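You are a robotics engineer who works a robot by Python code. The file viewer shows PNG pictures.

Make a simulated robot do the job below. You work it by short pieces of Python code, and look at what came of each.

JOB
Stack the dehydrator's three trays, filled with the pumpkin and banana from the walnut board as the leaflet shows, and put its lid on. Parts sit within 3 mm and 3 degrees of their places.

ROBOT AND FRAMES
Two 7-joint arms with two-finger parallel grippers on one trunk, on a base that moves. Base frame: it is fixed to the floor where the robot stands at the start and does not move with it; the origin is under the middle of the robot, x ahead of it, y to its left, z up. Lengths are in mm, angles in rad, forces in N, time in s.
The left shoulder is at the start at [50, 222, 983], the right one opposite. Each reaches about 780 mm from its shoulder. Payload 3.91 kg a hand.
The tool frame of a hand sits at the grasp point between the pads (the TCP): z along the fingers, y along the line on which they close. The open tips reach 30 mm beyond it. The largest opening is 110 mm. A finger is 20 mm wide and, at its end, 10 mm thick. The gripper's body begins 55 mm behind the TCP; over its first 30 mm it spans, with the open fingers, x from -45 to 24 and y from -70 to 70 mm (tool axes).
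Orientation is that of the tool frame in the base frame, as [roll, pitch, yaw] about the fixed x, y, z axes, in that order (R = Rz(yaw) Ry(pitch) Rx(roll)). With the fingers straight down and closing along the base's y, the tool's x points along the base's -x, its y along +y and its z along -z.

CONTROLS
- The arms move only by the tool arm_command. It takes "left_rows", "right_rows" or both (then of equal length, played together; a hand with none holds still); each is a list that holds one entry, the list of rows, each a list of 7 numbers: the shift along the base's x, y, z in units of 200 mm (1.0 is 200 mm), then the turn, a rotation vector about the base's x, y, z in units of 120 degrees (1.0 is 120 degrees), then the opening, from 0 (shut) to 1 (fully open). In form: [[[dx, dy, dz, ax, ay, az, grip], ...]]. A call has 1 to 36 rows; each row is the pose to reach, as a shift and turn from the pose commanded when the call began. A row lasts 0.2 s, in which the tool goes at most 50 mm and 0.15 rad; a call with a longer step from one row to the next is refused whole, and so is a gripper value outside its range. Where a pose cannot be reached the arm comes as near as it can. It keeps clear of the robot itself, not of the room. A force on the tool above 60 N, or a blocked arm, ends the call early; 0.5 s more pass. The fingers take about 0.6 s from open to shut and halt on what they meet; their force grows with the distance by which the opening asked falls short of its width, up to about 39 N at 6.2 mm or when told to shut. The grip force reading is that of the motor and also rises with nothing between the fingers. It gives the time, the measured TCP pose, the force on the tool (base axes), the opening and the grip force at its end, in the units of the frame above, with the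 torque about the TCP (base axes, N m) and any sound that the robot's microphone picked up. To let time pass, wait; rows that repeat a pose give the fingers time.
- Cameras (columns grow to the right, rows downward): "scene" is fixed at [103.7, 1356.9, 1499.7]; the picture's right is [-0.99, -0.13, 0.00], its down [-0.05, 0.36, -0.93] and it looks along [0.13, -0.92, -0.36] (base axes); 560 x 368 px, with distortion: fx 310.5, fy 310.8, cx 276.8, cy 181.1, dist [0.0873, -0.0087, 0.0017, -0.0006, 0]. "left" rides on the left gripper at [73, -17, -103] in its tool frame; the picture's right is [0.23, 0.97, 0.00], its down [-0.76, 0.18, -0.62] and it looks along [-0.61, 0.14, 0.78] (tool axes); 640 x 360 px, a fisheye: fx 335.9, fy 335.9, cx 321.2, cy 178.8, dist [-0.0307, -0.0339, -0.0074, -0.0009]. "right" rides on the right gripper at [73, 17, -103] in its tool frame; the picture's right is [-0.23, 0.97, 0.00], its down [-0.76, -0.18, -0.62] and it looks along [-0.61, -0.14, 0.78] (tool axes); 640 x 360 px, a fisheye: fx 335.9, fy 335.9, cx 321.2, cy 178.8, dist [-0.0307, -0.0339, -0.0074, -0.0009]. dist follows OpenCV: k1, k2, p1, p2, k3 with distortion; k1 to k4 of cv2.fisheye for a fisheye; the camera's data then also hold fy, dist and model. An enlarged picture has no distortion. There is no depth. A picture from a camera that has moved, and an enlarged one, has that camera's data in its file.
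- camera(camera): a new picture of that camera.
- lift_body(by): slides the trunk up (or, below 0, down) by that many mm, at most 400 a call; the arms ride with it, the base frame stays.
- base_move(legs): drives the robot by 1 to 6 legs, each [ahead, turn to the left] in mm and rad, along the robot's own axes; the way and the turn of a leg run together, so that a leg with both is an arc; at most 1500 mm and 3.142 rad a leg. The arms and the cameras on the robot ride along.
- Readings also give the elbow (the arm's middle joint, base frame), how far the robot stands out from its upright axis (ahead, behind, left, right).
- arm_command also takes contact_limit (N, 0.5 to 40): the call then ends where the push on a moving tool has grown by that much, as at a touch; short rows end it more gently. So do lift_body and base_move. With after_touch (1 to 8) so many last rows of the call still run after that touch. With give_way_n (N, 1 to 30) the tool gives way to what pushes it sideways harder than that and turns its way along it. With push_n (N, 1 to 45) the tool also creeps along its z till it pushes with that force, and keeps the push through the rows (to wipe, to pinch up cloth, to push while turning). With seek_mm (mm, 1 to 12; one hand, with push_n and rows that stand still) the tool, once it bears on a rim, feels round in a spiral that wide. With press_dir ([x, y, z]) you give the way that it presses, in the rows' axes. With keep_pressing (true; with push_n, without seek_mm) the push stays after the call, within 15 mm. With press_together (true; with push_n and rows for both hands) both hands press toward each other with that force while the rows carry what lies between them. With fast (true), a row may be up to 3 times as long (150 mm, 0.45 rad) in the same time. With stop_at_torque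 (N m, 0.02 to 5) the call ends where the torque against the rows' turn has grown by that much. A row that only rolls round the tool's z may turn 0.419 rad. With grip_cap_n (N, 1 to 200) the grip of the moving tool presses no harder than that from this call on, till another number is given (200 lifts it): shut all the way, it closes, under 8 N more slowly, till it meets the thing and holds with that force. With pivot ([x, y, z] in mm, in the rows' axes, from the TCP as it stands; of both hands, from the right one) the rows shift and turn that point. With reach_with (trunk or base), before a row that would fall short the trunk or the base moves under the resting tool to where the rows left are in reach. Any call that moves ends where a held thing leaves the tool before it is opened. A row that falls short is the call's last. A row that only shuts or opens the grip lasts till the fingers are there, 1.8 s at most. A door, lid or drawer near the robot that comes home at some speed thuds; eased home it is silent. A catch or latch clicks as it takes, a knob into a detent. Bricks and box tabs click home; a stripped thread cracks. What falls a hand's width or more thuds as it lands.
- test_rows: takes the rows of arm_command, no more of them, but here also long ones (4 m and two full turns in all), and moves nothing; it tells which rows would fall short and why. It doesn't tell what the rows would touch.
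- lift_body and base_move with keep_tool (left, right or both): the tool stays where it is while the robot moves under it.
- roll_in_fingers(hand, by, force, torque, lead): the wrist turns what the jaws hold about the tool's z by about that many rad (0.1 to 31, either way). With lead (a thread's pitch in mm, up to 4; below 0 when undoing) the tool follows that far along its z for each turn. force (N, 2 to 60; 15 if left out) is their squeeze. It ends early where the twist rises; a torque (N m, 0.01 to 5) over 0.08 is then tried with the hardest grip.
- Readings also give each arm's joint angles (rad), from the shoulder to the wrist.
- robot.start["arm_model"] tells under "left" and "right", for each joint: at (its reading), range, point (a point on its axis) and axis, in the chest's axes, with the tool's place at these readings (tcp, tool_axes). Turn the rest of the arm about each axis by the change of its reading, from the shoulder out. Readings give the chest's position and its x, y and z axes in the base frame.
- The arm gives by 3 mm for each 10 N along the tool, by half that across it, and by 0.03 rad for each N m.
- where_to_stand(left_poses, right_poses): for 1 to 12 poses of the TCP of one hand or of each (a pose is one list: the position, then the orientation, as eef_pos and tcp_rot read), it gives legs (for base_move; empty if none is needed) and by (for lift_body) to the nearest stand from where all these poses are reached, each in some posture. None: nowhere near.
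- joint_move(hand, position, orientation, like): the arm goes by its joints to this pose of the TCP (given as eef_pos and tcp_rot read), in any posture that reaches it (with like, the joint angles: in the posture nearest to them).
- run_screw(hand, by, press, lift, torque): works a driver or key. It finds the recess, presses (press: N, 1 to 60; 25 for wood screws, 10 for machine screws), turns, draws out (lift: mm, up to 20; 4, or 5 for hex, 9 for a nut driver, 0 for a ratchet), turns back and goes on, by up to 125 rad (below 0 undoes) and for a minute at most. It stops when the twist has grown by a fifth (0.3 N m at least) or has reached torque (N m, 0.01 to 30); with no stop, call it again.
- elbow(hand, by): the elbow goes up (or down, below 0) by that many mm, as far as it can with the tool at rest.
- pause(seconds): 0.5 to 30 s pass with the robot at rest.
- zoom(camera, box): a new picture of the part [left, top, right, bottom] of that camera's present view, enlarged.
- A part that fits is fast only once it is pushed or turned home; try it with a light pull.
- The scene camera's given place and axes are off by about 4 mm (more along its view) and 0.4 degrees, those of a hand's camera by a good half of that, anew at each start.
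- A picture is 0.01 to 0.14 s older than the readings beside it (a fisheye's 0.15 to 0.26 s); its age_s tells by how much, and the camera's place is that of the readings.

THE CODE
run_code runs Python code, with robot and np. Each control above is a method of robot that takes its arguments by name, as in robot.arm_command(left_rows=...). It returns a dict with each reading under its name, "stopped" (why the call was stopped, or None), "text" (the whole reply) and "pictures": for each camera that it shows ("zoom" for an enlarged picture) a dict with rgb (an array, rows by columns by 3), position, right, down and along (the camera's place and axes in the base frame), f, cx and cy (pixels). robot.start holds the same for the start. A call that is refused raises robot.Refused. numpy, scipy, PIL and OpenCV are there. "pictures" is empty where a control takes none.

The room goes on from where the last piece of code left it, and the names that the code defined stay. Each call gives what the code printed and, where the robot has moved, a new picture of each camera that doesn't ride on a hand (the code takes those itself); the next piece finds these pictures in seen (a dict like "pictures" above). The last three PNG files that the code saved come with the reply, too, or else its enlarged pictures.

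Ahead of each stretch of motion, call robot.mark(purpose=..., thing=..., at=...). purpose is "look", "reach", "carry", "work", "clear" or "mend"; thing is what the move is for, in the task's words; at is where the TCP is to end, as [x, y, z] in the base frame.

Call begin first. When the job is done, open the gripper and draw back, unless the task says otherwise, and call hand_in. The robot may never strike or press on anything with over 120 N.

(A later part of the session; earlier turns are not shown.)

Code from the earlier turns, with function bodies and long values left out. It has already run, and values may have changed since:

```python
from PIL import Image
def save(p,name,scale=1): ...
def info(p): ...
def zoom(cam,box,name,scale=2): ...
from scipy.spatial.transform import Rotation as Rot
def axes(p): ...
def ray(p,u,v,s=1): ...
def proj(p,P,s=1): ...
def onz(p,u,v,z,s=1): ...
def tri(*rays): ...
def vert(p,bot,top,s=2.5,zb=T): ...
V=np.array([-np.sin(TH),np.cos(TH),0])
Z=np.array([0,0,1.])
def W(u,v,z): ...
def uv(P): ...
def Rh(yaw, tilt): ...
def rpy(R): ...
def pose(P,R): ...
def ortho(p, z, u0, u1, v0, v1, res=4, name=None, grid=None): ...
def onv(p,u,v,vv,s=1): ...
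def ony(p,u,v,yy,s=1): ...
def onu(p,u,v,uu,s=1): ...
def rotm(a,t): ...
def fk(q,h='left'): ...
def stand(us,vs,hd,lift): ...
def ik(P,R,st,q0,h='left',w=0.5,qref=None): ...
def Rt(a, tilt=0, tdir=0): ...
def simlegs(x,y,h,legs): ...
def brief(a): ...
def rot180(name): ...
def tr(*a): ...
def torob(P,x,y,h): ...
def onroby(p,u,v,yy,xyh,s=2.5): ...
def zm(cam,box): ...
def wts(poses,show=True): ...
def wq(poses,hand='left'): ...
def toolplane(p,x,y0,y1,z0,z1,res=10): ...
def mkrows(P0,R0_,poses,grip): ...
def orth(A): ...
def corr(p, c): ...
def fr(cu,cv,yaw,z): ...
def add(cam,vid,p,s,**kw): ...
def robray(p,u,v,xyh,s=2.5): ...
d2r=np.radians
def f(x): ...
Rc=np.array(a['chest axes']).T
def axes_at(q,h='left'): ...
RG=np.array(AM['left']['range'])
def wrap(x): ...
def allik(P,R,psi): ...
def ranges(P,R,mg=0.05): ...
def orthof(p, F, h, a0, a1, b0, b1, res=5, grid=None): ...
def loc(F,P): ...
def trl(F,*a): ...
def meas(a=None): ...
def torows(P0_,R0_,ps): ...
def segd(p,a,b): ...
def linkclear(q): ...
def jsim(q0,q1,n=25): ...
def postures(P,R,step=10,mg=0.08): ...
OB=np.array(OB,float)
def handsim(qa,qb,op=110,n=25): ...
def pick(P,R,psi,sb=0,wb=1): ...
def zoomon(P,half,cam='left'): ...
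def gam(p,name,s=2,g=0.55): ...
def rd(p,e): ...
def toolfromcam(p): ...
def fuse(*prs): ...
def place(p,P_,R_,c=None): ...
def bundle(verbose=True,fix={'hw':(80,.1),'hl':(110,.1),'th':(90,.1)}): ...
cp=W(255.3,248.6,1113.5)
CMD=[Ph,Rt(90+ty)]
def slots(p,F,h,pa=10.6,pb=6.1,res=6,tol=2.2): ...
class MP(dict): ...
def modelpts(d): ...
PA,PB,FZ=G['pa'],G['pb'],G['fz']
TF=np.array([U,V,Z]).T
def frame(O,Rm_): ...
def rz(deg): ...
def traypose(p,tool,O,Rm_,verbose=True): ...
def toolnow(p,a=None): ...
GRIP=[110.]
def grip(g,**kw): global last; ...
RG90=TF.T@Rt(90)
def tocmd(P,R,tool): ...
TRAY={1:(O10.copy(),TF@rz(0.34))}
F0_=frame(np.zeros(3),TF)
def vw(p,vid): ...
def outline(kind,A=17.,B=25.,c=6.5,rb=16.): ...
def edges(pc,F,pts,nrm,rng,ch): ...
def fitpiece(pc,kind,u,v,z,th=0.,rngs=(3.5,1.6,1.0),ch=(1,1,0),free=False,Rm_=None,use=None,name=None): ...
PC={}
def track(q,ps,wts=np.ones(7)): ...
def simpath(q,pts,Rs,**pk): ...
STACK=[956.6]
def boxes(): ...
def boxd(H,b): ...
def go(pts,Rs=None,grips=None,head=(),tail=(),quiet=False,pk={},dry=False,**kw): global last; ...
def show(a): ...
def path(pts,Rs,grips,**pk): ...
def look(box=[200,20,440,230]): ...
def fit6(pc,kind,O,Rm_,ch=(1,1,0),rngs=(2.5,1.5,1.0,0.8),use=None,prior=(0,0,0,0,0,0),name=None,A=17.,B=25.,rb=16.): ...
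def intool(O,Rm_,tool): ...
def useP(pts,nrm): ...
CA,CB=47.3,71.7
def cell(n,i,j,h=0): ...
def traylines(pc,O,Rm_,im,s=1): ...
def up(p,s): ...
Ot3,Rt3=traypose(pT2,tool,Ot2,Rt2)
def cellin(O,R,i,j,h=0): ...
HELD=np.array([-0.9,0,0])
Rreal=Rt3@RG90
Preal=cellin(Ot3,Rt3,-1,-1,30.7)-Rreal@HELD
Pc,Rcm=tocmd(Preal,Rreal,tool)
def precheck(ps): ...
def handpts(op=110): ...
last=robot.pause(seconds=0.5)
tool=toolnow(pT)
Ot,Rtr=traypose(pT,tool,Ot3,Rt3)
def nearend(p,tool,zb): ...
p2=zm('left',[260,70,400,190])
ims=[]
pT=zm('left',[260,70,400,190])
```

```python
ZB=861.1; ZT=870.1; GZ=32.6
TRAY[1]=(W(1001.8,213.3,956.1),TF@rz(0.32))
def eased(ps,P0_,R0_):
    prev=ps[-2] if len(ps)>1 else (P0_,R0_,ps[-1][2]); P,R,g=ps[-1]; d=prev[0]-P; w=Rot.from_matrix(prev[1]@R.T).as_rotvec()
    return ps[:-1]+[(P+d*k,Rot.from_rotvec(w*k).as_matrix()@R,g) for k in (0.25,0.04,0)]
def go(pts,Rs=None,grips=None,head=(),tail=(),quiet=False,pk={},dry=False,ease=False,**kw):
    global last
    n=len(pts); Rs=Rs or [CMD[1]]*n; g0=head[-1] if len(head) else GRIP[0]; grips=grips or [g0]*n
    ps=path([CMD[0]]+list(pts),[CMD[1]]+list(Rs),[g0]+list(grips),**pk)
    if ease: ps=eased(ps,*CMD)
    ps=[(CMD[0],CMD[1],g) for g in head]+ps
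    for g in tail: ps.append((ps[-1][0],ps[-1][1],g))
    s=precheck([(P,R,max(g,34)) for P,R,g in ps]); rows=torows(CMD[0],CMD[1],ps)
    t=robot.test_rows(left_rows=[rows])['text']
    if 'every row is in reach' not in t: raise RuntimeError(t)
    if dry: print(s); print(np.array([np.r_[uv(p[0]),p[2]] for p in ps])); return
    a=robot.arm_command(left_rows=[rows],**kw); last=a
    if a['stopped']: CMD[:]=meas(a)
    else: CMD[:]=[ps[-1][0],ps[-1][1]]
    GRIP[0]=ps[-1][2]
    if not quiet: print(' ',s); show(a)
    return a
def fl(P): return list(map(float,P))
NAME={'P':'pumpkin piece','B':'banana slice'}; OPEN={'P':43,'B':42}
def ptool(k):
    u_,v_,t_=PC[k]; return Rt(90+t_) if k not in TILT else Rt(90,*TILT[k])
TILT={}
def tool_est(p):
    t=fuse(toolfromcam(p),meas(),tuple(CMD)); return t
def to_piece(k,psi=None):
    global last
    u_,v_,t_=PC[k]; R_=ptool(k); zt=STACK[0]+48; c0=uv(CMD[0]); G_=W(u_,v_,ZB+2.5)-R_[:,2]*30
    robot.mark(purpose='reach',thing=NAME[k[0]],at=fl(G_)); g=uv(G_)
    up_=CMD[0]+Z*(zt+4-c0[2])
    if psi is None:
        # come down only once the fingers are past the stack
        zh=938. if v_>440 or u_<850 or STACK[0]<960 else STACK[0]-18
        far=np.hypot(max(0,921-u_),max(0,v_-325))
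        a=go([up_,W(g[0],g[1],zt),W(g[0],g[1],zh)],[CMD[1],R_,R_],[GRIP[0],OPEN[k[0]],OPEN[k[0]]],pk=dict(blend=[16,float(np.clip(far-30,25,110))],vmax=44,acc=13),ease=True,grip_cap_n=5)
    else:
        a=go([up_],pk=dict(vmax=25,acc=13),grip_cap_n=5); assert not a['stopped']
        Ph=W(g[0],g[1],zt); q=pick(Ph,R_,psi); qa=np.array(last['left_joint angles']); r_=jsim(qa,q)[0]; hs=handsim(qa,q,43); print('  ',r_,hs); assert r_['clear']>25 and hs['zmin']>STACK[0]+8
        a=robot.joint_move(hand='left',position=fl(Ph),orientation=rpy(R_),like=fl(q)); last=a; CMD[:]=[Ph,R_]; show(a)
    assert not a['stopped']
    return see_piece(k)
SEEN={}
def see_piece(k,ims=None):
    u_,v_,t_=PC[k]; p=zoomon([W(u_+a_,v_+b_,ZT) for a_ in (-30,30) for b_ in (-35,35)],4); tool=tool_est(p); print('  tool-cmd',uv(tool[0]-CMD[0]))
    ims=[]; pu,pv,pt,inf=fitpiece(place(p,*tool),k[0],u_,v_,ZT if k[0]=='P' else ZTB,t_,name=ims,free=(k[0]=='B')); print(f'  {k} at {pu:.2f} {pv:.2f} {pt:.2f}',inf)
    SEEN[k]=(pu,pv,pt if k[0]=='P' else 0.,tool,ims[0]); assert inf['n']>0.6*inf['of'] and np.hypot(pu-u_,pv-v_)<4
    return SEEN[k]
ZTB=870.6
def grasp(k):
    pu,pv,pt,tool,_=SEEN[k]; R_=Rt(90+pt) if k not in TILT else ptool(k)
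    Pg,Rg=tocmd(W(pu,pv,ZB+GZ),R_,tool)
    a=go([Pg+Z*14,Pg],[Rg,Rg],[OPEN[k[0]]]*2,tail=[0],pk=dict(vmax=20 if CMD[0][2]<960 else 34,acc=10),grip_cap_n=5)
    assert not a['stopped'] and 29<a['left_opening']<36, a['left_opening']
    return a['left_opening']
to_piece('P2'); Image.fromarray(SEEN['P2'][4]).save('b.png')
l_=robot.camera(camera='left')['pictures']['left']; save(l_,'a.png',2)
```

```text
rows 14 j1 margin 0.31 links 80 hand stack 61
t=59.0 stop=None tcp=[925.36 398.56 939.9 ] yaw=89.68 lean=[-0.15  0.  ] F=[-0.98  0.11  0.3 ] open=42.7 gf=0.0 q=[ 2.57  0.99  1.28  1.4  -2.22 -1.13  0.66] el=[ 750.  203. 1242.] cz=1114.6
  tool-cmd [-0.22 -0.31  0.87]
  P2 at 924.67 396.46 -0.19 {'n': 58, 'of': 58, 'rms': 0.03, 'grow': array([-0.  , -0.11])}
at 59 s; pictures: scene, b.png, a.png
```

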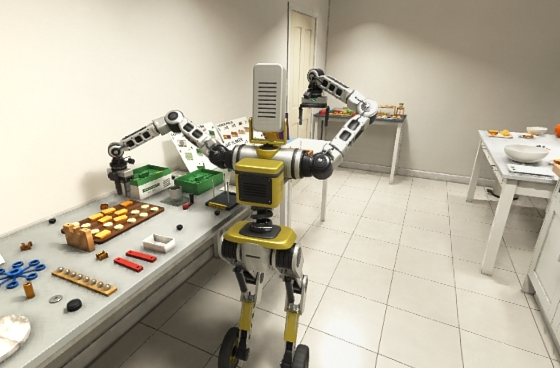

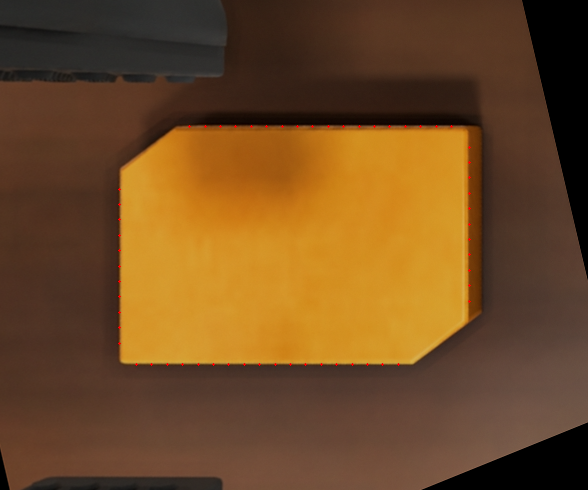

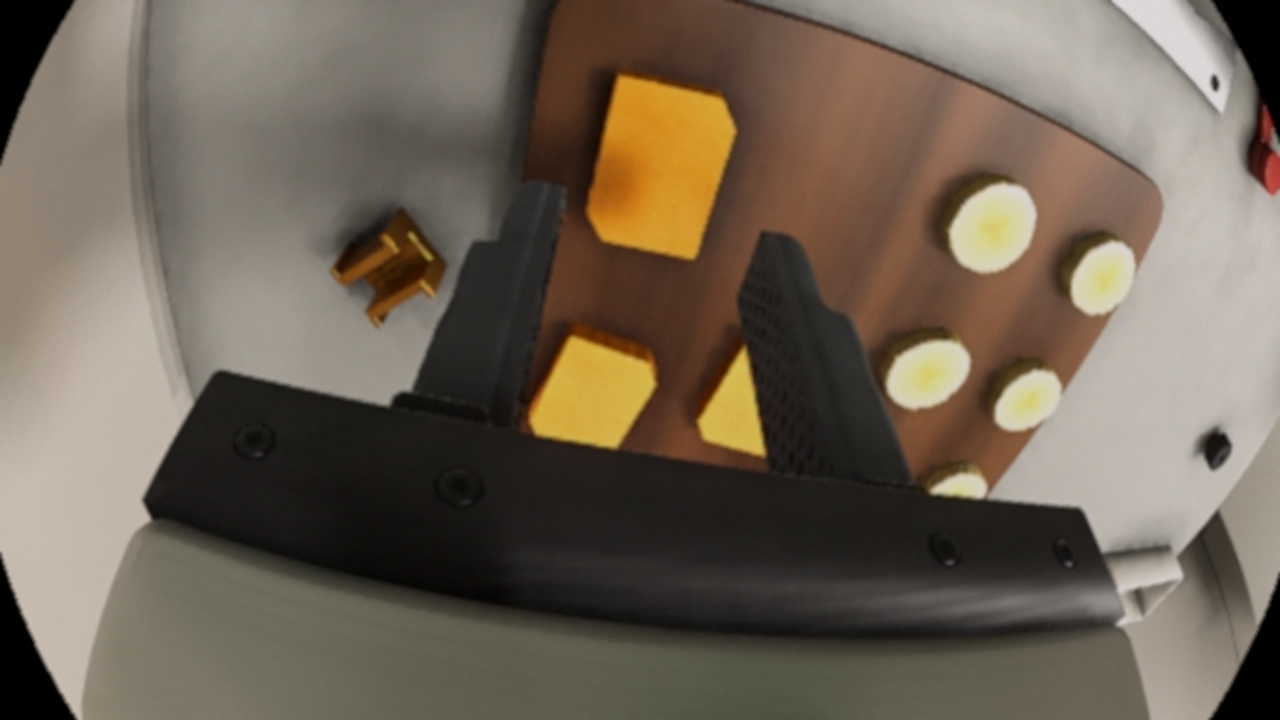

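```python
def seetray(n,tool,p):
    O0,R0_=TRAY[n]; O,R=traypose(p,tool,O0,R0_,verbose=False); d=R0_.T@(O-O0)
    O=O-R@np.array([np.round(d[0]/PA)*PA,np.round(d[1]/PB)*PB,0]); O,R=traypose(p,tool,O,R)
    assert np.abs(O-O0).max()<2.6, uv(O-O0)
    return O,R
LEAN={}
def leanR(deg): return rotm(V,-d2r(deg))
def to_cell(k,n,i,j,lean=0):
    global HOV
    Rc_=leanR(lean)@TRAY[n][1]@RG90; tip=cell(n,i,j); zt=STACK[0]+50; c0=uv(CMD[0])
    Pf=tip-Rc_[:,2]*GZ; Ph=Pf.copy(); Ph[2]=STACK[0]+40; h=uv(Ph)
    robot.mark(purpose='carry',thing=NAME[k[0]],at=fl(Pf))
    far=np.hypot(max(0,921-c0[0]),max(0,c0[1]-325))
    a=go([W(c0[0],c0[1],zt),W(h[0],h[1],zt-4),Ph],[CMD[1],Rc_,Rc_],pk=dict(blend=[float(np.clip(far-35,25,110)),25],vmax=44,acc=13),ease=True)
    assert not a['stopped'] and a['left_opening']>29
    p=zm('left',[140,0,500,250]); tool=tool_est(p); print('  tool-cmd',uv(tool[0]-CMD[0])); O,R=seetray(n,tool,p)
    p2=zm('left',[260,70,400,190]); ims=[]
    if k[0]=='P':
        x,ang,sd=nearend(p2,tool,GZ); held=np.array([x,0,GZ]); print(f'  held x={x:.2f} ang={ang:.2f} sd={sd:.2f}'); assert abs(x)<3 and abs(ang)<2.5
        O_,Rp,inf=fit6(place(p2,*tool),'P',tool[0]+tool[1]@np.array([x,0,GZ-9]),tool[1]@RG90.T,name=ims,use=useP,ch=(2,0,-1),prior=(0,0,100,0,0,0)); print('  ',inf,intool(O_,Rp,tool))
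    else:
        held=heldbanana(k,p2,ims)
    HOV=dict(k=k,n=n,i=i,j=j,lean=lean,tool=tool,O=O,R=R,held=held,im=ims[0],p=p)
    return HOV
PLACED={}
def put(gap=0.2):
    H=HOV; k=H['k']; Rreal=leanR(H['lean'])@H['R']@RG90
    Preal=cellin(H['O'],H['R'],H['i'],H['j'],gap+17*np.sin(d2r(H['lean'])))-Rreal@H['held']
    Pc,Rcm=tocmd(Preal,Rreal,H['tool']); w=last['left_opening']
    a=go([Pc+Z*27,Pc],[Rcm,Rcm],pk=dict(blend=4,vmax=12,acc=6),tail=[0]); assert not a['stopped'] and np.linalg.norm(a['left_ft_force'])<8
    robot.mark(purpose='clear',thing=NAME[k[0]],at=fl(CMD[0]))
    grip(w+3.7)
    p=zm('left',[140,0,500,250]); tool=tool_est(p); O,R=seetray(H['n'],tool,p)
    p2=zm('left',[255,60,405,195]); ims=[]; pc=place(p2,*tool); C=cellin(O,R,H['i'],H['j'],9 if k[0]=='P' else THB)
    if k[0]=='P': O_,Rp,inf=fit6(pc,'P',C,R,name=ims,ch=(2,0,-1),prior=(0,0,100,3000,3000,0))
    else: O_,Rp,inf=fit6(pc,'B',C,R,name=ims,ch=(1,0,0.3),prior=(0,0,100,3000,3000,3000),rb=16.3)
    e=R.T@(O_-C); print(f"  {k} in tray {H['n']} cell {H['i']},{H['j']}: error a={e[0]:.2f} b={e[1]:.2f} turn={np.degrees(Rot.from_matrix(R.T@Rp).as_rotvec()[2]):.2f}",inf,' tool above floor',round((R.T@(tool[0]-O))[2]-FZ,2))
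    PLACED[k]=(H['n'],H['i'],H['j'],e,ims[0]); return ims[0]
grasp('P2'); H=to_cell('P2',1,-1,0); Image.fromarray(H['im']).save('b.png')
Image.fromarray(traylines(place(H['p'],*H['tool']),H['O'],H['R'],up(H['p'],1.5),1.5)).save('a.png')
```

```text
rows 6 j1 margin 0.40 links 85 hand stack 24
t=61.2 stop=None tcp=[925.72 396.47 894.5 ] yaw=89.68 lean=[-0.15  0.  ] F=[-0.12  0.38  0.1 ] open=33.5 gf=4.2 q=[ 2.54  1.05  1.38  1.4  -2.2  -1.03  0.65] el=[ 758.  207. 1224.] cz=1114.6
  rows 12 j1 margin 0.41 links 85 hand stack 31
t=63.7 stop=None tcp=[955.98 213.25 997.2 ] yaw=90.08 lean=[-0.03  0.11] F=[ 0.29  0.41 -0.1 ] open=33.5 gf=4.0 q=[ 2.29  0.65  1.59  1.37 -2.25 -1.27  1.09] el=[ 700.   95. 1262.] cz=1114.1
  tool-cmd [0.85 0.33 0.3 ]
  tray n=158 rms=0.14px O=[1002.25  212.77  954.41] rot(deg u,v,z)=[-0.12  0.09  0.36]
  held x=-1.28 ang=0.18 sd=0.03
   n=40/40 rms=0.08 (array([-0.85, -0.2 , 23.6 ]), array([-0.51, -0.17,  0.1 ]))
at 64 s; pictures: scene, b.png, a.png
```

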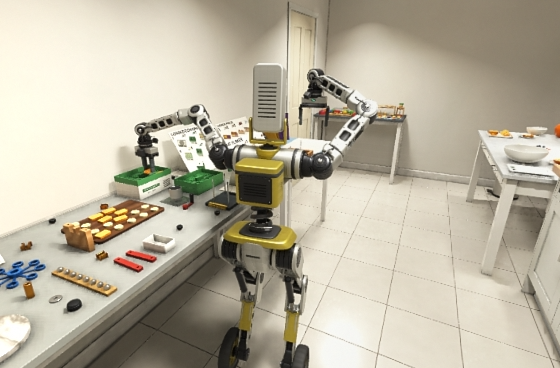

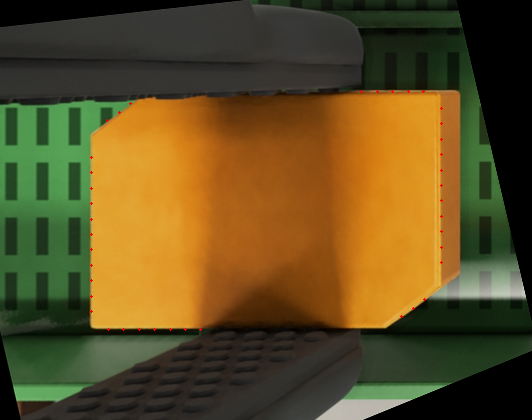

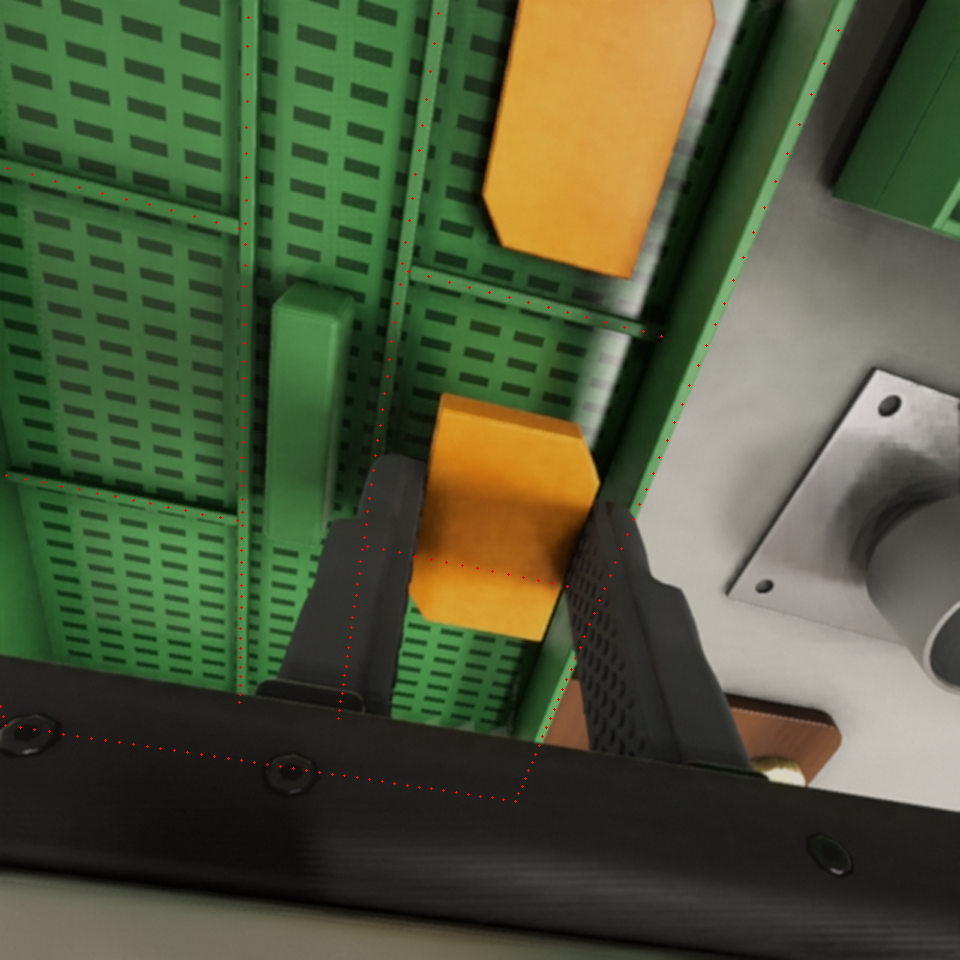

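```python
last=robot.pause(seconds=0.5); show(last)
p=zm('left',[140,0,500,250]); O,R=seetray(1,H['tool'],p); print('cam reading',uv(toolfromcam(p)[0]-CMD[0]),'tcp reading',uv(meas()[0]-CMD[0]))
H['O'],H['R']=O,R
```

```text
t=64.2 stop=None tcp=[955.85 213.63 997.3 ] yaw=90.08 lean=[-0.03  0.11] F=[-0.09  0.6   0.9 ] open=33.5 gf=4.5 q=[ 2.29  0.65  1.59  1.37 -2.25 -1.27  1.08] el=[ 700.   95. 1262.] cz=1114.1
  tray n=163 rms=0.14px O=[1001.68  212.96  955.16] rot(deg u,v,z)=[-0.07  0.11  0.39]
cam reading [0.98 1.14 0.37] tcp reading [1.35 0.59 0.7 ]
at 64 s; pictures: scene, 194_zoom.png
```

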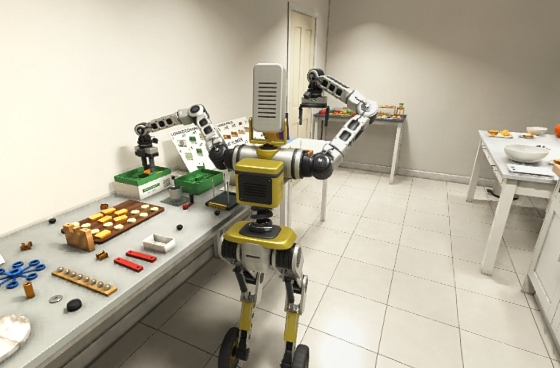

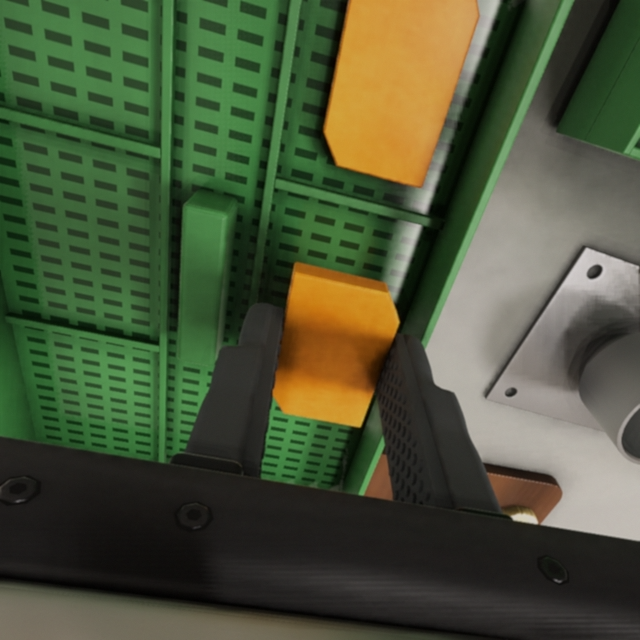

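```python
im=put(); Image.fromarray(im).save('b.png')
```

```text
rows 6 j5 margin 0.62 links 85 hand stack 61
t=65.5 stop=None tcp=[952.75 210.85 964.8 ] yaw=90.66 lean=[0.03 0.06] F=[ 0.46 -1.43  1.4 ] open=33.5 gf=4.2 q=[ 2.23  0.67  1.66  1.4  -2.2  -1.2   1.07] el=[ 706.   90. 1247.] cz=1114.1
t=66.1 stop=None tcp=[952.73 211.26 964.3 ] yaw=90.66 lean=[0.03 0.06] F=[ 0.26  0.19 -1.  ] open=36.8 gf=0.1 q=[ 2.23  0.67  1.66  1.4  -2.2  -1.2   1.07] el=[ 707.   95. 1249.] cz=1114.0
  tray n=80 rms=0.19px O=[1001.76  212.89  956.3 ] rot(deg u,v,z)=[-0.09  0.04  0.31]
  P2 in tray 1 cell -1,0: error a=-0.82 b=-0.60 turn=0.24 n=56/64 rms=0.11  tool above floor 32.11
at 66 s; pictures: scene, b.png
```

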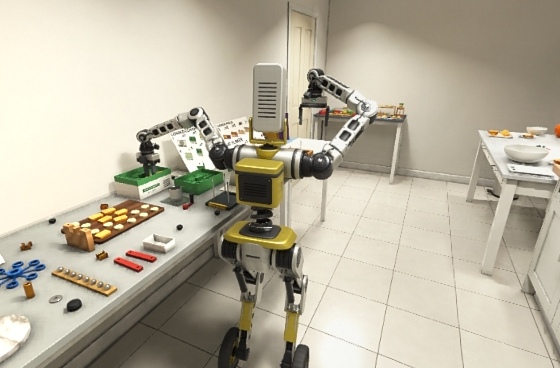

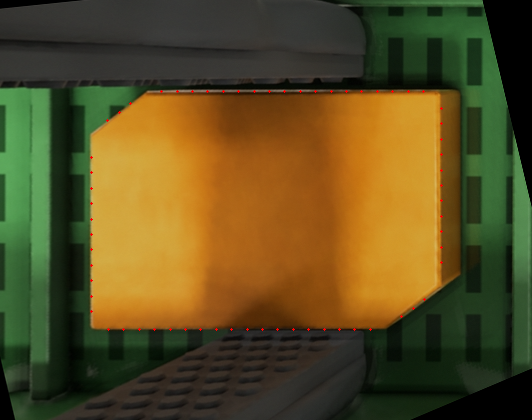

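```python
CA=47.0
def simseq(q,seq,n,ztop):
    P=None
    for k,(i,j),lean in seq:
        u_,v_,t_=PC[k]; R_=ptool(k); zt=ztop+48; c=uv(cell(1,i,j)); Rc_=leanR(lean)@Rt(90); g=uv(W(u_,v_,ZB+2.5)-R_[:,2]*30); c=uv(W(c[0],c[1],ztop-25.3)-Rc_[:,2]*GZ)
        pts=([P,np.r_[P[:2],zt]] if P is not None else [])+[W(g[0],g[1],zt),W(*g),W(g[0],g[1],zt),W(c[0],c[1],zt),W(*c)]
        Rs=([Rl,Rl] if P is not None else [])+[R_,R_,R_,Rc_,Rc_]
        q,inf=simpath(q,pts,Rs,blend=10); P=W(*c); Rl=Rc_; print('  ',k,(i,j),q,inf)
    return q
seq1=[('P3',(-1,1),0),('P4',(1,-1),0),('P5',(1,0),0),('P6',(1,1),0)]
for psi in (-65,-75,-85):
    u_,v_,t_=PC['P3']; q=pick(W(u_,v_,956.6+48),ptool('P3'),psi); print(psi,q); simseq(q,seq1,1,956.6)
```

```text
-65 [ 2.53  1.05  0.9   1.46 -2.01 -1.42  0.2 ]
   P3 (-1, 1) [ 2.15  0.8   1.5   1.39 -2.03 -1.31  0.84] {'margin': 'j1:0.44', 'clear': 85, 'elz': 1204, 'step': np.float64(0.05)}
   P4 (1, -1) [ 1.91  0.99  1.71  0.53 -2.03 -1.52  1.49] {'margin': 'j1:0.35', 'clear': 84, 'elz': 1160, 'step': np.float64(0.1)}
   P5 (1, 0) [ 2.02  1.05  1.63  0.65 -2.07 -1.48  1.32] {'margin': 'j1:0.17', 'clear': 85, 'elz': 1152, 'step': np.float64(0.12)}
   P6 (1, 1) [ 2.09  1.17  1.48  0.63 -2.   -1.51  1.19] {'margin': 'j1:-0.56', 'clear': 85, 'elz': 1135, 'step': np.float64(0.31)}
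-75 [ 2.33  1.12  0.94  1.46 -1.88 -1.53  0.16]
   P3 (-1, 1) [ 2.02  0.81  1.48  1.39 -1.92 -1.4   0.81] {'margin': 'j6:0.48', 'clear': 81, 'elz': 1184, 'step': np.float64(0.05)}
   P4 (1, -1) [ 1.85  0.98  1.64  0.53 -1.9  -1.55  1.48] {'margin': 'j6:0.38', 'clear': 81, 'elz': 1152, 'step': np.float64(0.1)}
   P5 (1, 0) [ 1.95  1.05  1.59  0.65 -1.96 -1.52  1.3 ] {'margin': 'j6:0.27', 'clear': 84, 'elz': 1139, 'step': np.float64(0.11)}
   P6 (1, 1) [ 2.08  1.17  1.47  0.63 -1.98 -1.51  1.19] {'margin': 'j6:0.07', 'clear': 84, 'elz': 1096, 'step': np.float64(0.32)}
-85 [ 2.1   1.19  1.02  1.46 -1.75 -1.64  0.13]
   P3 (-1, 1) [ 1.86  0.82  1.46  1.39 -1.79 -1.5   0.77] {'margin': 'j6:0.37', 'clear': 69, 'elz': 1162, 'step': np.float64(0.05)}
   P4 (1, -1) [ 1.77  0.98  1.55  0.53 -1.75 -1.59  1.46] {'margin': 'j6:0.31', 'clear': 69, 'elz': 1144, 'step': np.float64(0.1)}
   P5 (1, 0) [ 1.85  1.05  1.52  0.65 -1.8  -1.57  1.29] {'margin': 'j6:0.21', 'clear': 84, 'elz': 1129, 'step': np.float64(0.11)}
   P6 (1, 1) [ 1.99  1.18  1.45  0.63 -1.88 -1.54  1.18] {'margin': 'j6:0.11', 'clear': 84, 'elz': 1106, 'step': np.float64(0.12)}
at 66 s; pictures: none, as the robot has not moved
```

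```python
import inspect
def rest():
    global last
    last=robot.pause(seconds=0.5)
def to_cell(k,n,i,j,lean=0):
    global HOV
    Rc_=leanR(lean)@TRAY[n][1]@RG90; tip=cell(n,i,j); zt=STACK[0]+50; c0=uv(CMD[0])
    Pf=tip-Rc_[:,2]*GZ; Ph=Pf.copy(); Ph[2]=STACK[0]+39; h=uv(Ph)
    robot.mark(purpose='carry',thing=NAME[k[0]],at=fl(Pf))
    far=np.hypot(max(0,921-c0[0]),max(0,c0[1]-325))
    a=go([W(c0[0],c0[1],zt),W(h[0],h[1],zt-5),Ph],[CMD[1],Rc_,Rc_],pk=dict(blend=[float(np.clip(far-35,25,110)),25],vmax=44,acc=12))
    assert not a['stopped'] and a['left_opening']>29
    rest()
    p=zm('left',[140,0,500,250]); tool=tool_est(p); O,R=seetray(n,tool,p); print('  true-cmd',uv(tool[0]-(O-TRAY[n][0])-CMD[0]))
    p2=zm('left',[260,70,400,190]); ims=[]
    if k[0]=='P':
        x,ang,sd=nearend(p2,tool,GZ); held=np.array([x,0,GZ]); print(f'  held x={x:.2f} ang={ang:.2f} sd={sd:.2f}'); assert abs(x)<3 and abs(ang)<2.5
        O_,Rp,inf=fit6(place(p2,*tool),'P',tool[0]+tool[1]@np.array([x,0,GZ-9]),tool[1]@RG90.T,name=ims,use=useP,ch=(2,0,-1),prior=(0,0,100,0,0,0)); print('  ',inf,intool(O_,Rp,tool))
        held[0]=0.5*(x+intool(O_,Rp,tool)[0][0])
    else:
        held=heldbanana(k,p2,ims)
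    HOV=dict(k=k,n=n,i=i,j=j,lean=lean,tool=tool,O=O,R=R,held=held,im=ims[0],p=p)
    return HOV
def put(gap=0.3):
    H=HOV; k=H['k']; Rreal=leanR(H['lean'])@H['R']@RG90
    Preal=cellin(H['O'],H['R'],H['i'],H['j'],gap+17*np.sin(d2r(H['lean'])))-Rreal@H['held']
    Pc,Rcm=tocmd(Preal,Rreal,H['tool']); w=last['left_opening']
    a=go([Pc+Z*26,Pc],[Rcm,Rcm],pk=dict(blend=4,vmax=12,acc=6)); assert not a['stopped'] and np.linalg.norm(a['left_ft_force'])<8
    robot.mark(purpose='clear',thing=NAME[k[0]],at=fl(CMD[0]))
    grip(w+3.7)
    p=zm('left',[140,0,500,250]); tool=tool_est(p); O,R=seetray(H['n'],tool,p); print('  true-cmd',uv(tool[0]-(O-TRAY[H['n']][0])-CMD[0]))
    p2=zm('left',[255,60,405,195]); ims=[]; pc=place(p2,*tool); C=cellin(O,R,H['i'],H['j'],9 if k[0]=='P' else THB)
    if k[0]=='P': O_,Rp,inf=fit6(pc,'P',C,R,name=ims,ch=(2,0,-1),prior=(0,0,100,3000,3000,0))
    else: O_,Rp,inf=fit6(pc,'B',C,R,name=ims,ch=(1,0,0.3),prior=(0,0,100,3000,3000,3000),rb=16.3)
    e=R.T@(O_-C); print(f"  {k} in tray {H['n']} cell {H['i']},{H['j']}: error a={e[0]:.2f} b={e[1]:.2f} turn={np.degrees(Rot.from_matrix(R.T@Rp).as_rotvec()[2]):.2f}",inf,' tool above floor',round((R.T@(tool[0]-O))[2]-FZ,2))
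    PLACED[k]=(H['n'],H['i'],H['j'],e,ims[0]); return ims[0]
to_piece('P3',psi=-85); Image.fromarray(SEEN['P3'][4]).save('b.png')
l_=robot.camera(camera='left')['pictures']['left']; save(l_,'a.png',2)
```

```text
rows 4 j5 margin 0.63 links 85 hand stack 66
t=67.3 stop=None tcp=[ 953.14  210.97 1008.6 ] yaw=90.66 lean=[0.15 0.06] F=[ 0.47 -0.48  0.  ] open=36.8 gf=0.0 q=[ 2.29  0.62  1.56  1.37 -2.24 -1.3   1.1 ] el=[ 694.   92. 1262.] cz=1111.8
   {'dev': 23, 'sink': 17, 'clear': 85, 'elmin': 1171, 'umax': 954} {'wall': 1013, 'leaf': 154, 'zmin': 956}
Traceback (most recent call last):
  File "code70", line 38, in <module>
    to_piece('P3',psi=-85); Image.fromarray(SEEN['P3'][4]).save('b.png')
    ~~~~~~~~^^^^^^^^^^^^^^
  File "code65", line 43, in to_piece
    Ph=W(g[0],g[1],zt); q=pick(Ph,R_,psi); qa=np.array(last['left_joint angles']); r_=jsim(qa,q)[0]; hs=handsim(qa,q,43); print('  ',r_,hs); assert r_['clear']>25 and hs['zmin']>STACK[0]+8
                                                                                                                                                    ^^^^^^^^^^^^^^^^^^^^^^^^^^^^^^^^^^^^^^^^
AssertionError
at 67 s; pictures: scene
```

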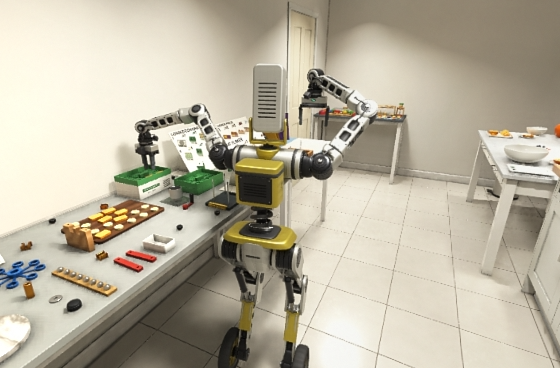

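```python
def jmove(Ph,R_,psi):
    global last
    q=pick(Ph,R_,psi); qa=np.array(last['left_joint angles']); r_=jsim(qa,q)[0]; hs=handsim(qa,q,43); d=1e9
    for t in np.linspace(0,1,40):
        p_,Rr,_=fk(qa+(q-qa)*t); Hh=uv(cp+(p_+handpts(43)@Rr.T)@Rc.T); d=min(d,min(boxd(Hh,b) for b in boxes().values()))
    print('  ',r_,hs,'boxes',round(d)); assert r_['clear']>25 and d>10 and hs['leaf']>25
    a=robot.joint_move(hand='left',position=fl(Ph),orientation=rpy(R_),like=fl(q)); last=a; CMD[:]=[Ph,R_]; show(a); assert not a['stopped']
u_,v_,t_=PC['P3']; jmove(W(u_,v_,1035),ptool('P3'),-85)
see_piece('P3'); Image.fromarray(SEEN['P3'][4]).save('b.png')
l_=robot.camera(camera='left')['pictures']['left']; save(l_,'a.png',2)
```

```text
{'dev': 21, 'sink': 4, 'clear': 85, 'elmin': 1186, 'umax': 954} {'wall': 1013, 'leaf': 154, 'zmin': 976} boxes 19
t=69.1 stop=None tcp=[ 870.14  472.1  1036.2 ] yaw=81.60 lean=[-0.12 -0.21] F=[ 0.    0.32 -0.1 ] open=36.8 gf=0.1 q=[ 2.2   1.18  0.87  1.42 -1.78 -1.71  0.14] el=[ 771.  207. 1181.] cz=1111.4
  tool-cmd [-0.01  0.06  0.03]
  P3 at 869.63 471.18 -8.14 {'n': 58, 'of': 58, 'rms': 0.03, 'grow': array([ 0.01, -0.04])}
at 69 s; pictures: scene, b.png, a.png
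```

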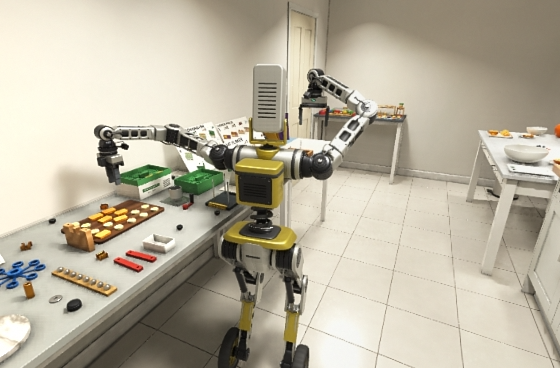

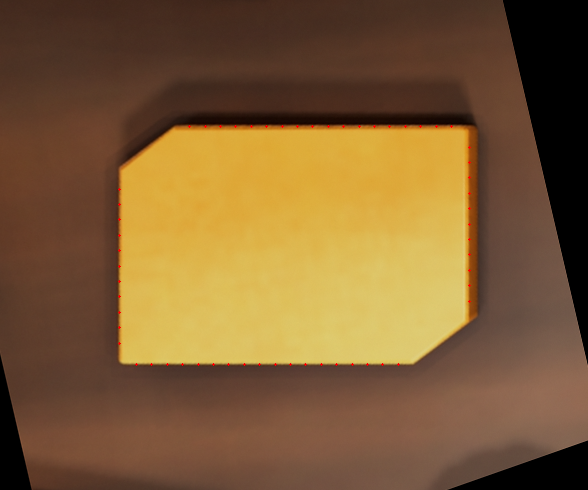

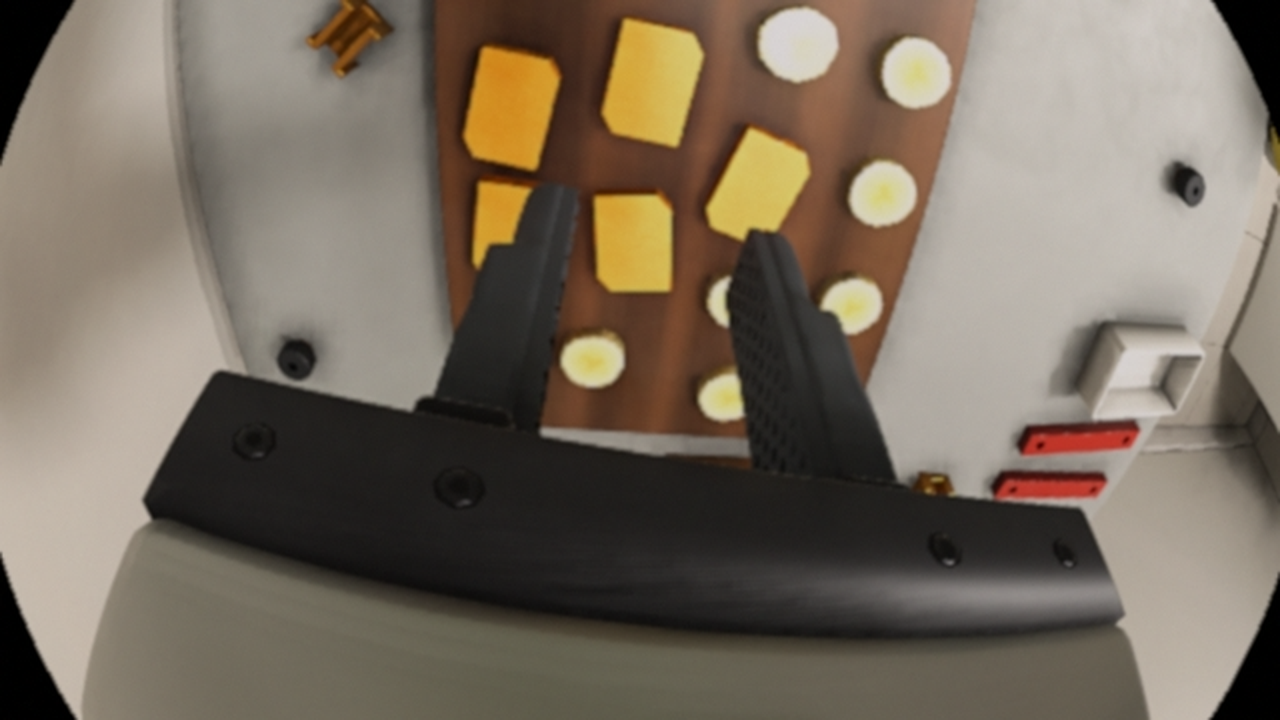

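```python
grasp('P3'); H=to_cell('P3',1,-1,1); im=put()
to_piece('P4')
Image.fromarray(np.hstack([H['im'],im])).save('b.png'); Image.fromarray(SEEN['P4'][4]).save('c.png')
```

```text
rows 9 j6 margin 0.32 links 85 hand stack 57
t=72.0 stop=None tcp=[870.29 471.3  893.6 ] yaw=82.12 lean=[0.33 0.01] F=[-0.22 -0.28 -0.2 ] open=33.3 gf=10.1 q=[ 2.16  1.21  1.33  1.51 -1.79 -1.26  0.14] el=[ 772.  210. 1164.] cz=1111.4
  rows 11 j6 margin 0.47 links 77 hand stack 60
t=74.7 stop=None tcp=[954.71 284.89 996.  ] yaw=90.31 lean=[ 0.21 -0.23] F=[-0.69  0.51  0.9 ] open=33.7 gf=5.0 q=[ 1.98  0.81  1.37  1.36 -1.86 -1.53  0.8 ] el=[ 735.   96. 1194.] cz=1111.4
  tray n=90 rms=0.16px O=[1001.44  213.05  956.39] rot(deg u,v,z)=[0.04 0.13 0.45]
  true-cmd [ 0.95 -0.07  0.05]
  held x=-1.20 ang=-0.04 sd=0.03
   n=40/40 rms=0.11 (array([-0.94, -0.1 , 23.6 ]), array([0.49, 0.62, 0.03]))
  rows 5 j6 margin 0.49 links 73 hand stack 62
t=76.6 stop=None tcp=[954.07 283.63 964.7 ] yaw=90.71 lean=[-0.04  0.34] F=[-0.21  0.67 -0.3 ] open=33.7 gf=5.2 q=[ 1.92  0.81  1.47  1.39 -1.84 -1.46  0.8 ] el=[ 735.   95. 1182.] cz=1111.7
t=77.1 stop=None tcp=[954.07 283.63 964.4 ] yaw=90.71 lean=[-0.04  0.34] F=[ 0.1   0.35 -0.8 ] open=37.5 gf=0.0 q=[ 1.92  0.81  1.47  1.39 -1.84 -1.46  0.8 ] el=[ 735.   95. 1182.] cz=1111.7
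  tray n=55 rms=0.24px O=[1002.36  212.88  957.22] rot(deg u,v,z)=[-0.08  0.18  0.31]
  true-cmd [ 0.09  0.49 -0.59]
  P3 in tray 1 cell -1,1: error a=-0.49 b=0.08 turn=0.13 n=59/64 rms=0.10  tool above floor 32.37
  rows 13 j6 margin 0.42 links 72 hand stack 67
t=79.9 stop=None tcp=[928.37 487.64 937.4 ] yaw=78.74 lean=[-0.02 -0.23] F=[-0.32 -0.63 -0.2 ] open=42.5 gf=0.1 q=[ 2.19  1.33  1.13  1.15 -1.76 -1.48  0.28] el=[ 779.  241. 1150.] cz=1113.3
  tool-cmd [-0.04  0.55 -0.27]
  P4 at 927.96 486.14 -11.73 {'n': 58, 'of': 58, 'rms': 0.03, 'grow': array([ 0.03, -0.05])}
at 80 s; pictures: scene, b.png, c.png
```

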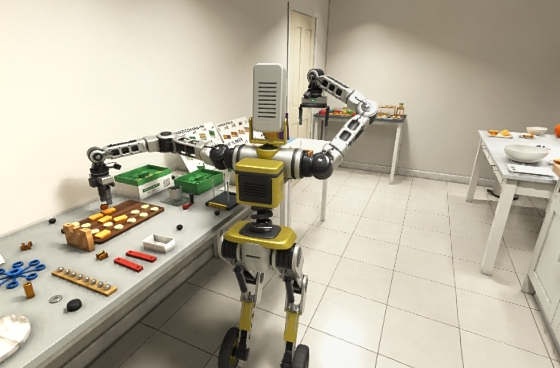

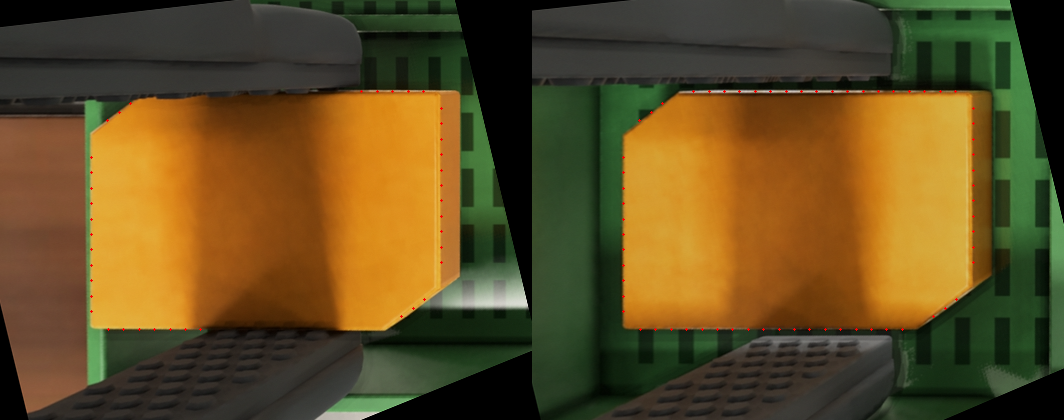

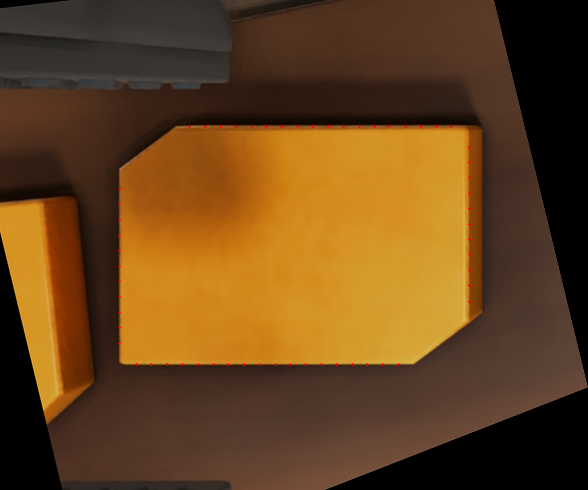

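```python
p=zm('left',[100,0,440,230]); tool=SEEN['P4'][3]
Image.fromarray(orthof(place(p,*tool),F0_,861,880,1020,420,580,6,10)).save('a.png'); save(p,'b.png',1.5)
```

```text
at 80 s; pictures: a.png, b.png
```

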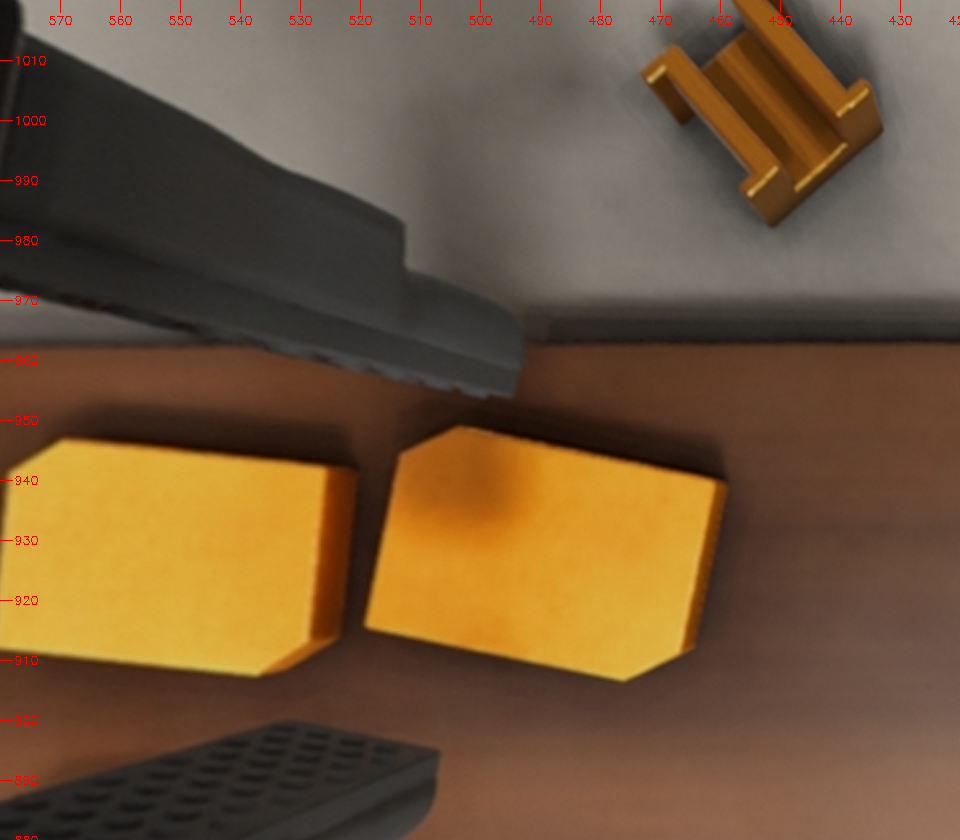

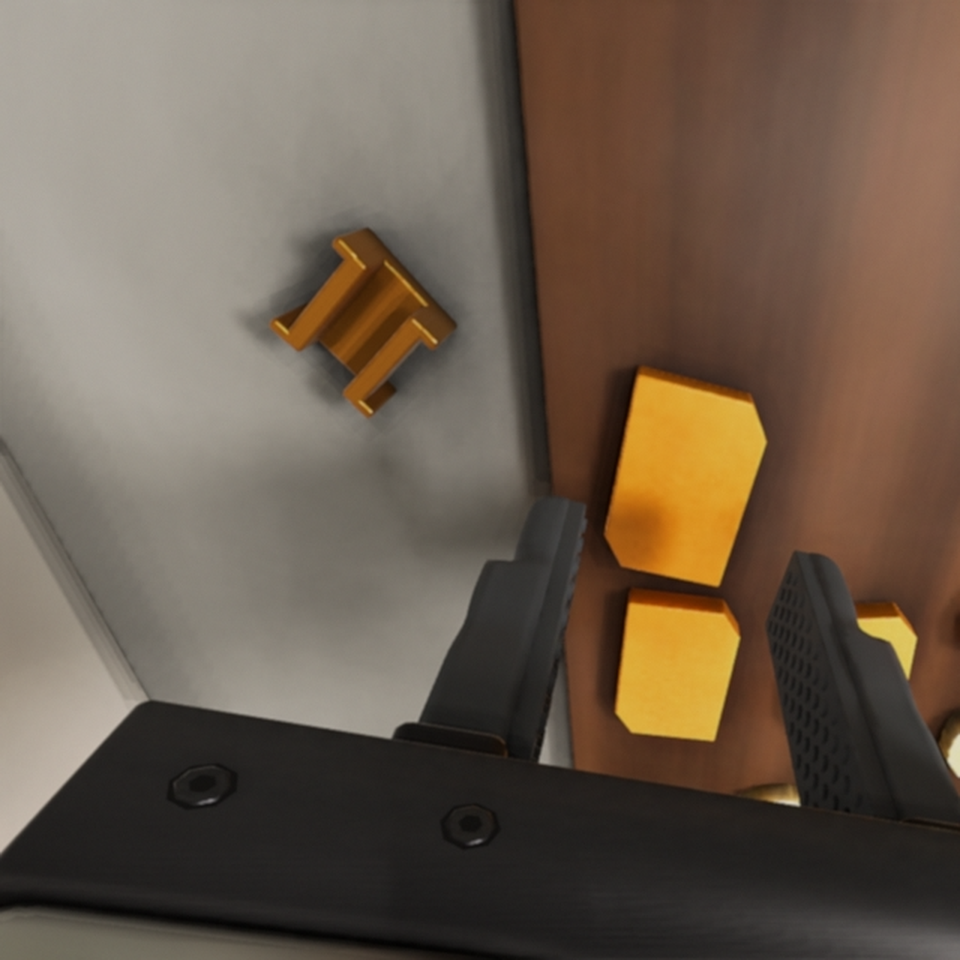

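```python
grasp('P4'); H=to_cell('P4',1,1,-1,lean=2); Image.fromarray(H['im']).save('b.png')
Image.fromarray(traylines(place(H['p'],*H['tool']),H['O'],H['R'],up(H['p'],1.5),1.5)).save('a.png')
save(zm('scene',[105,135,185,205]),'c.png',2)
```

```text
rows 6 j6 margin 0.54 links 85 hand stack 62
t=82.1 stop=None tcp=[928.1  485.87 893.6 ] yaw=78.11 lean=[0.24 0.13] F=[0.19 0.06 1.  ] open=33.7 gf=4.2 q=[ 2.2   1.35  1.27  1.16 -1.82 -1.33  0.28] el=[ 779.  245. 1149.] cz=1113.3
  rows 14 j6 margin 0.41 links 84 hand wall 11
t=85.4 stop=None tcp=[1047.52  141.08  995.2 ] yaw=90.20 lean=[ 1.81 -0.05] F=[ 0.25 -0.13 -0.2 ] open=33.7 gf=4.4 q=[ 1.88  0.94  1.48  0.59 -1.8  -1.6   1.44] el=[ 757.  124. 1160.] cz=1112.5
  tray n=36 rms=0.29px O=[1001.68  212.96  956.62] rot(deg u,v,z)=[-0.04  0.02  0.33]
  true-cmd [ 0.26 -0.29 -1.17]
  held x=-1.12 ang=-0.74 sd=0.03
   n=40/40 rms=0.05 (array([-0.74, -0.2 , 23.6 ]), array([-0.27,  0.64, -0.33]))
at 86 s; pictures: scene, b.png, a.png, c.png
```

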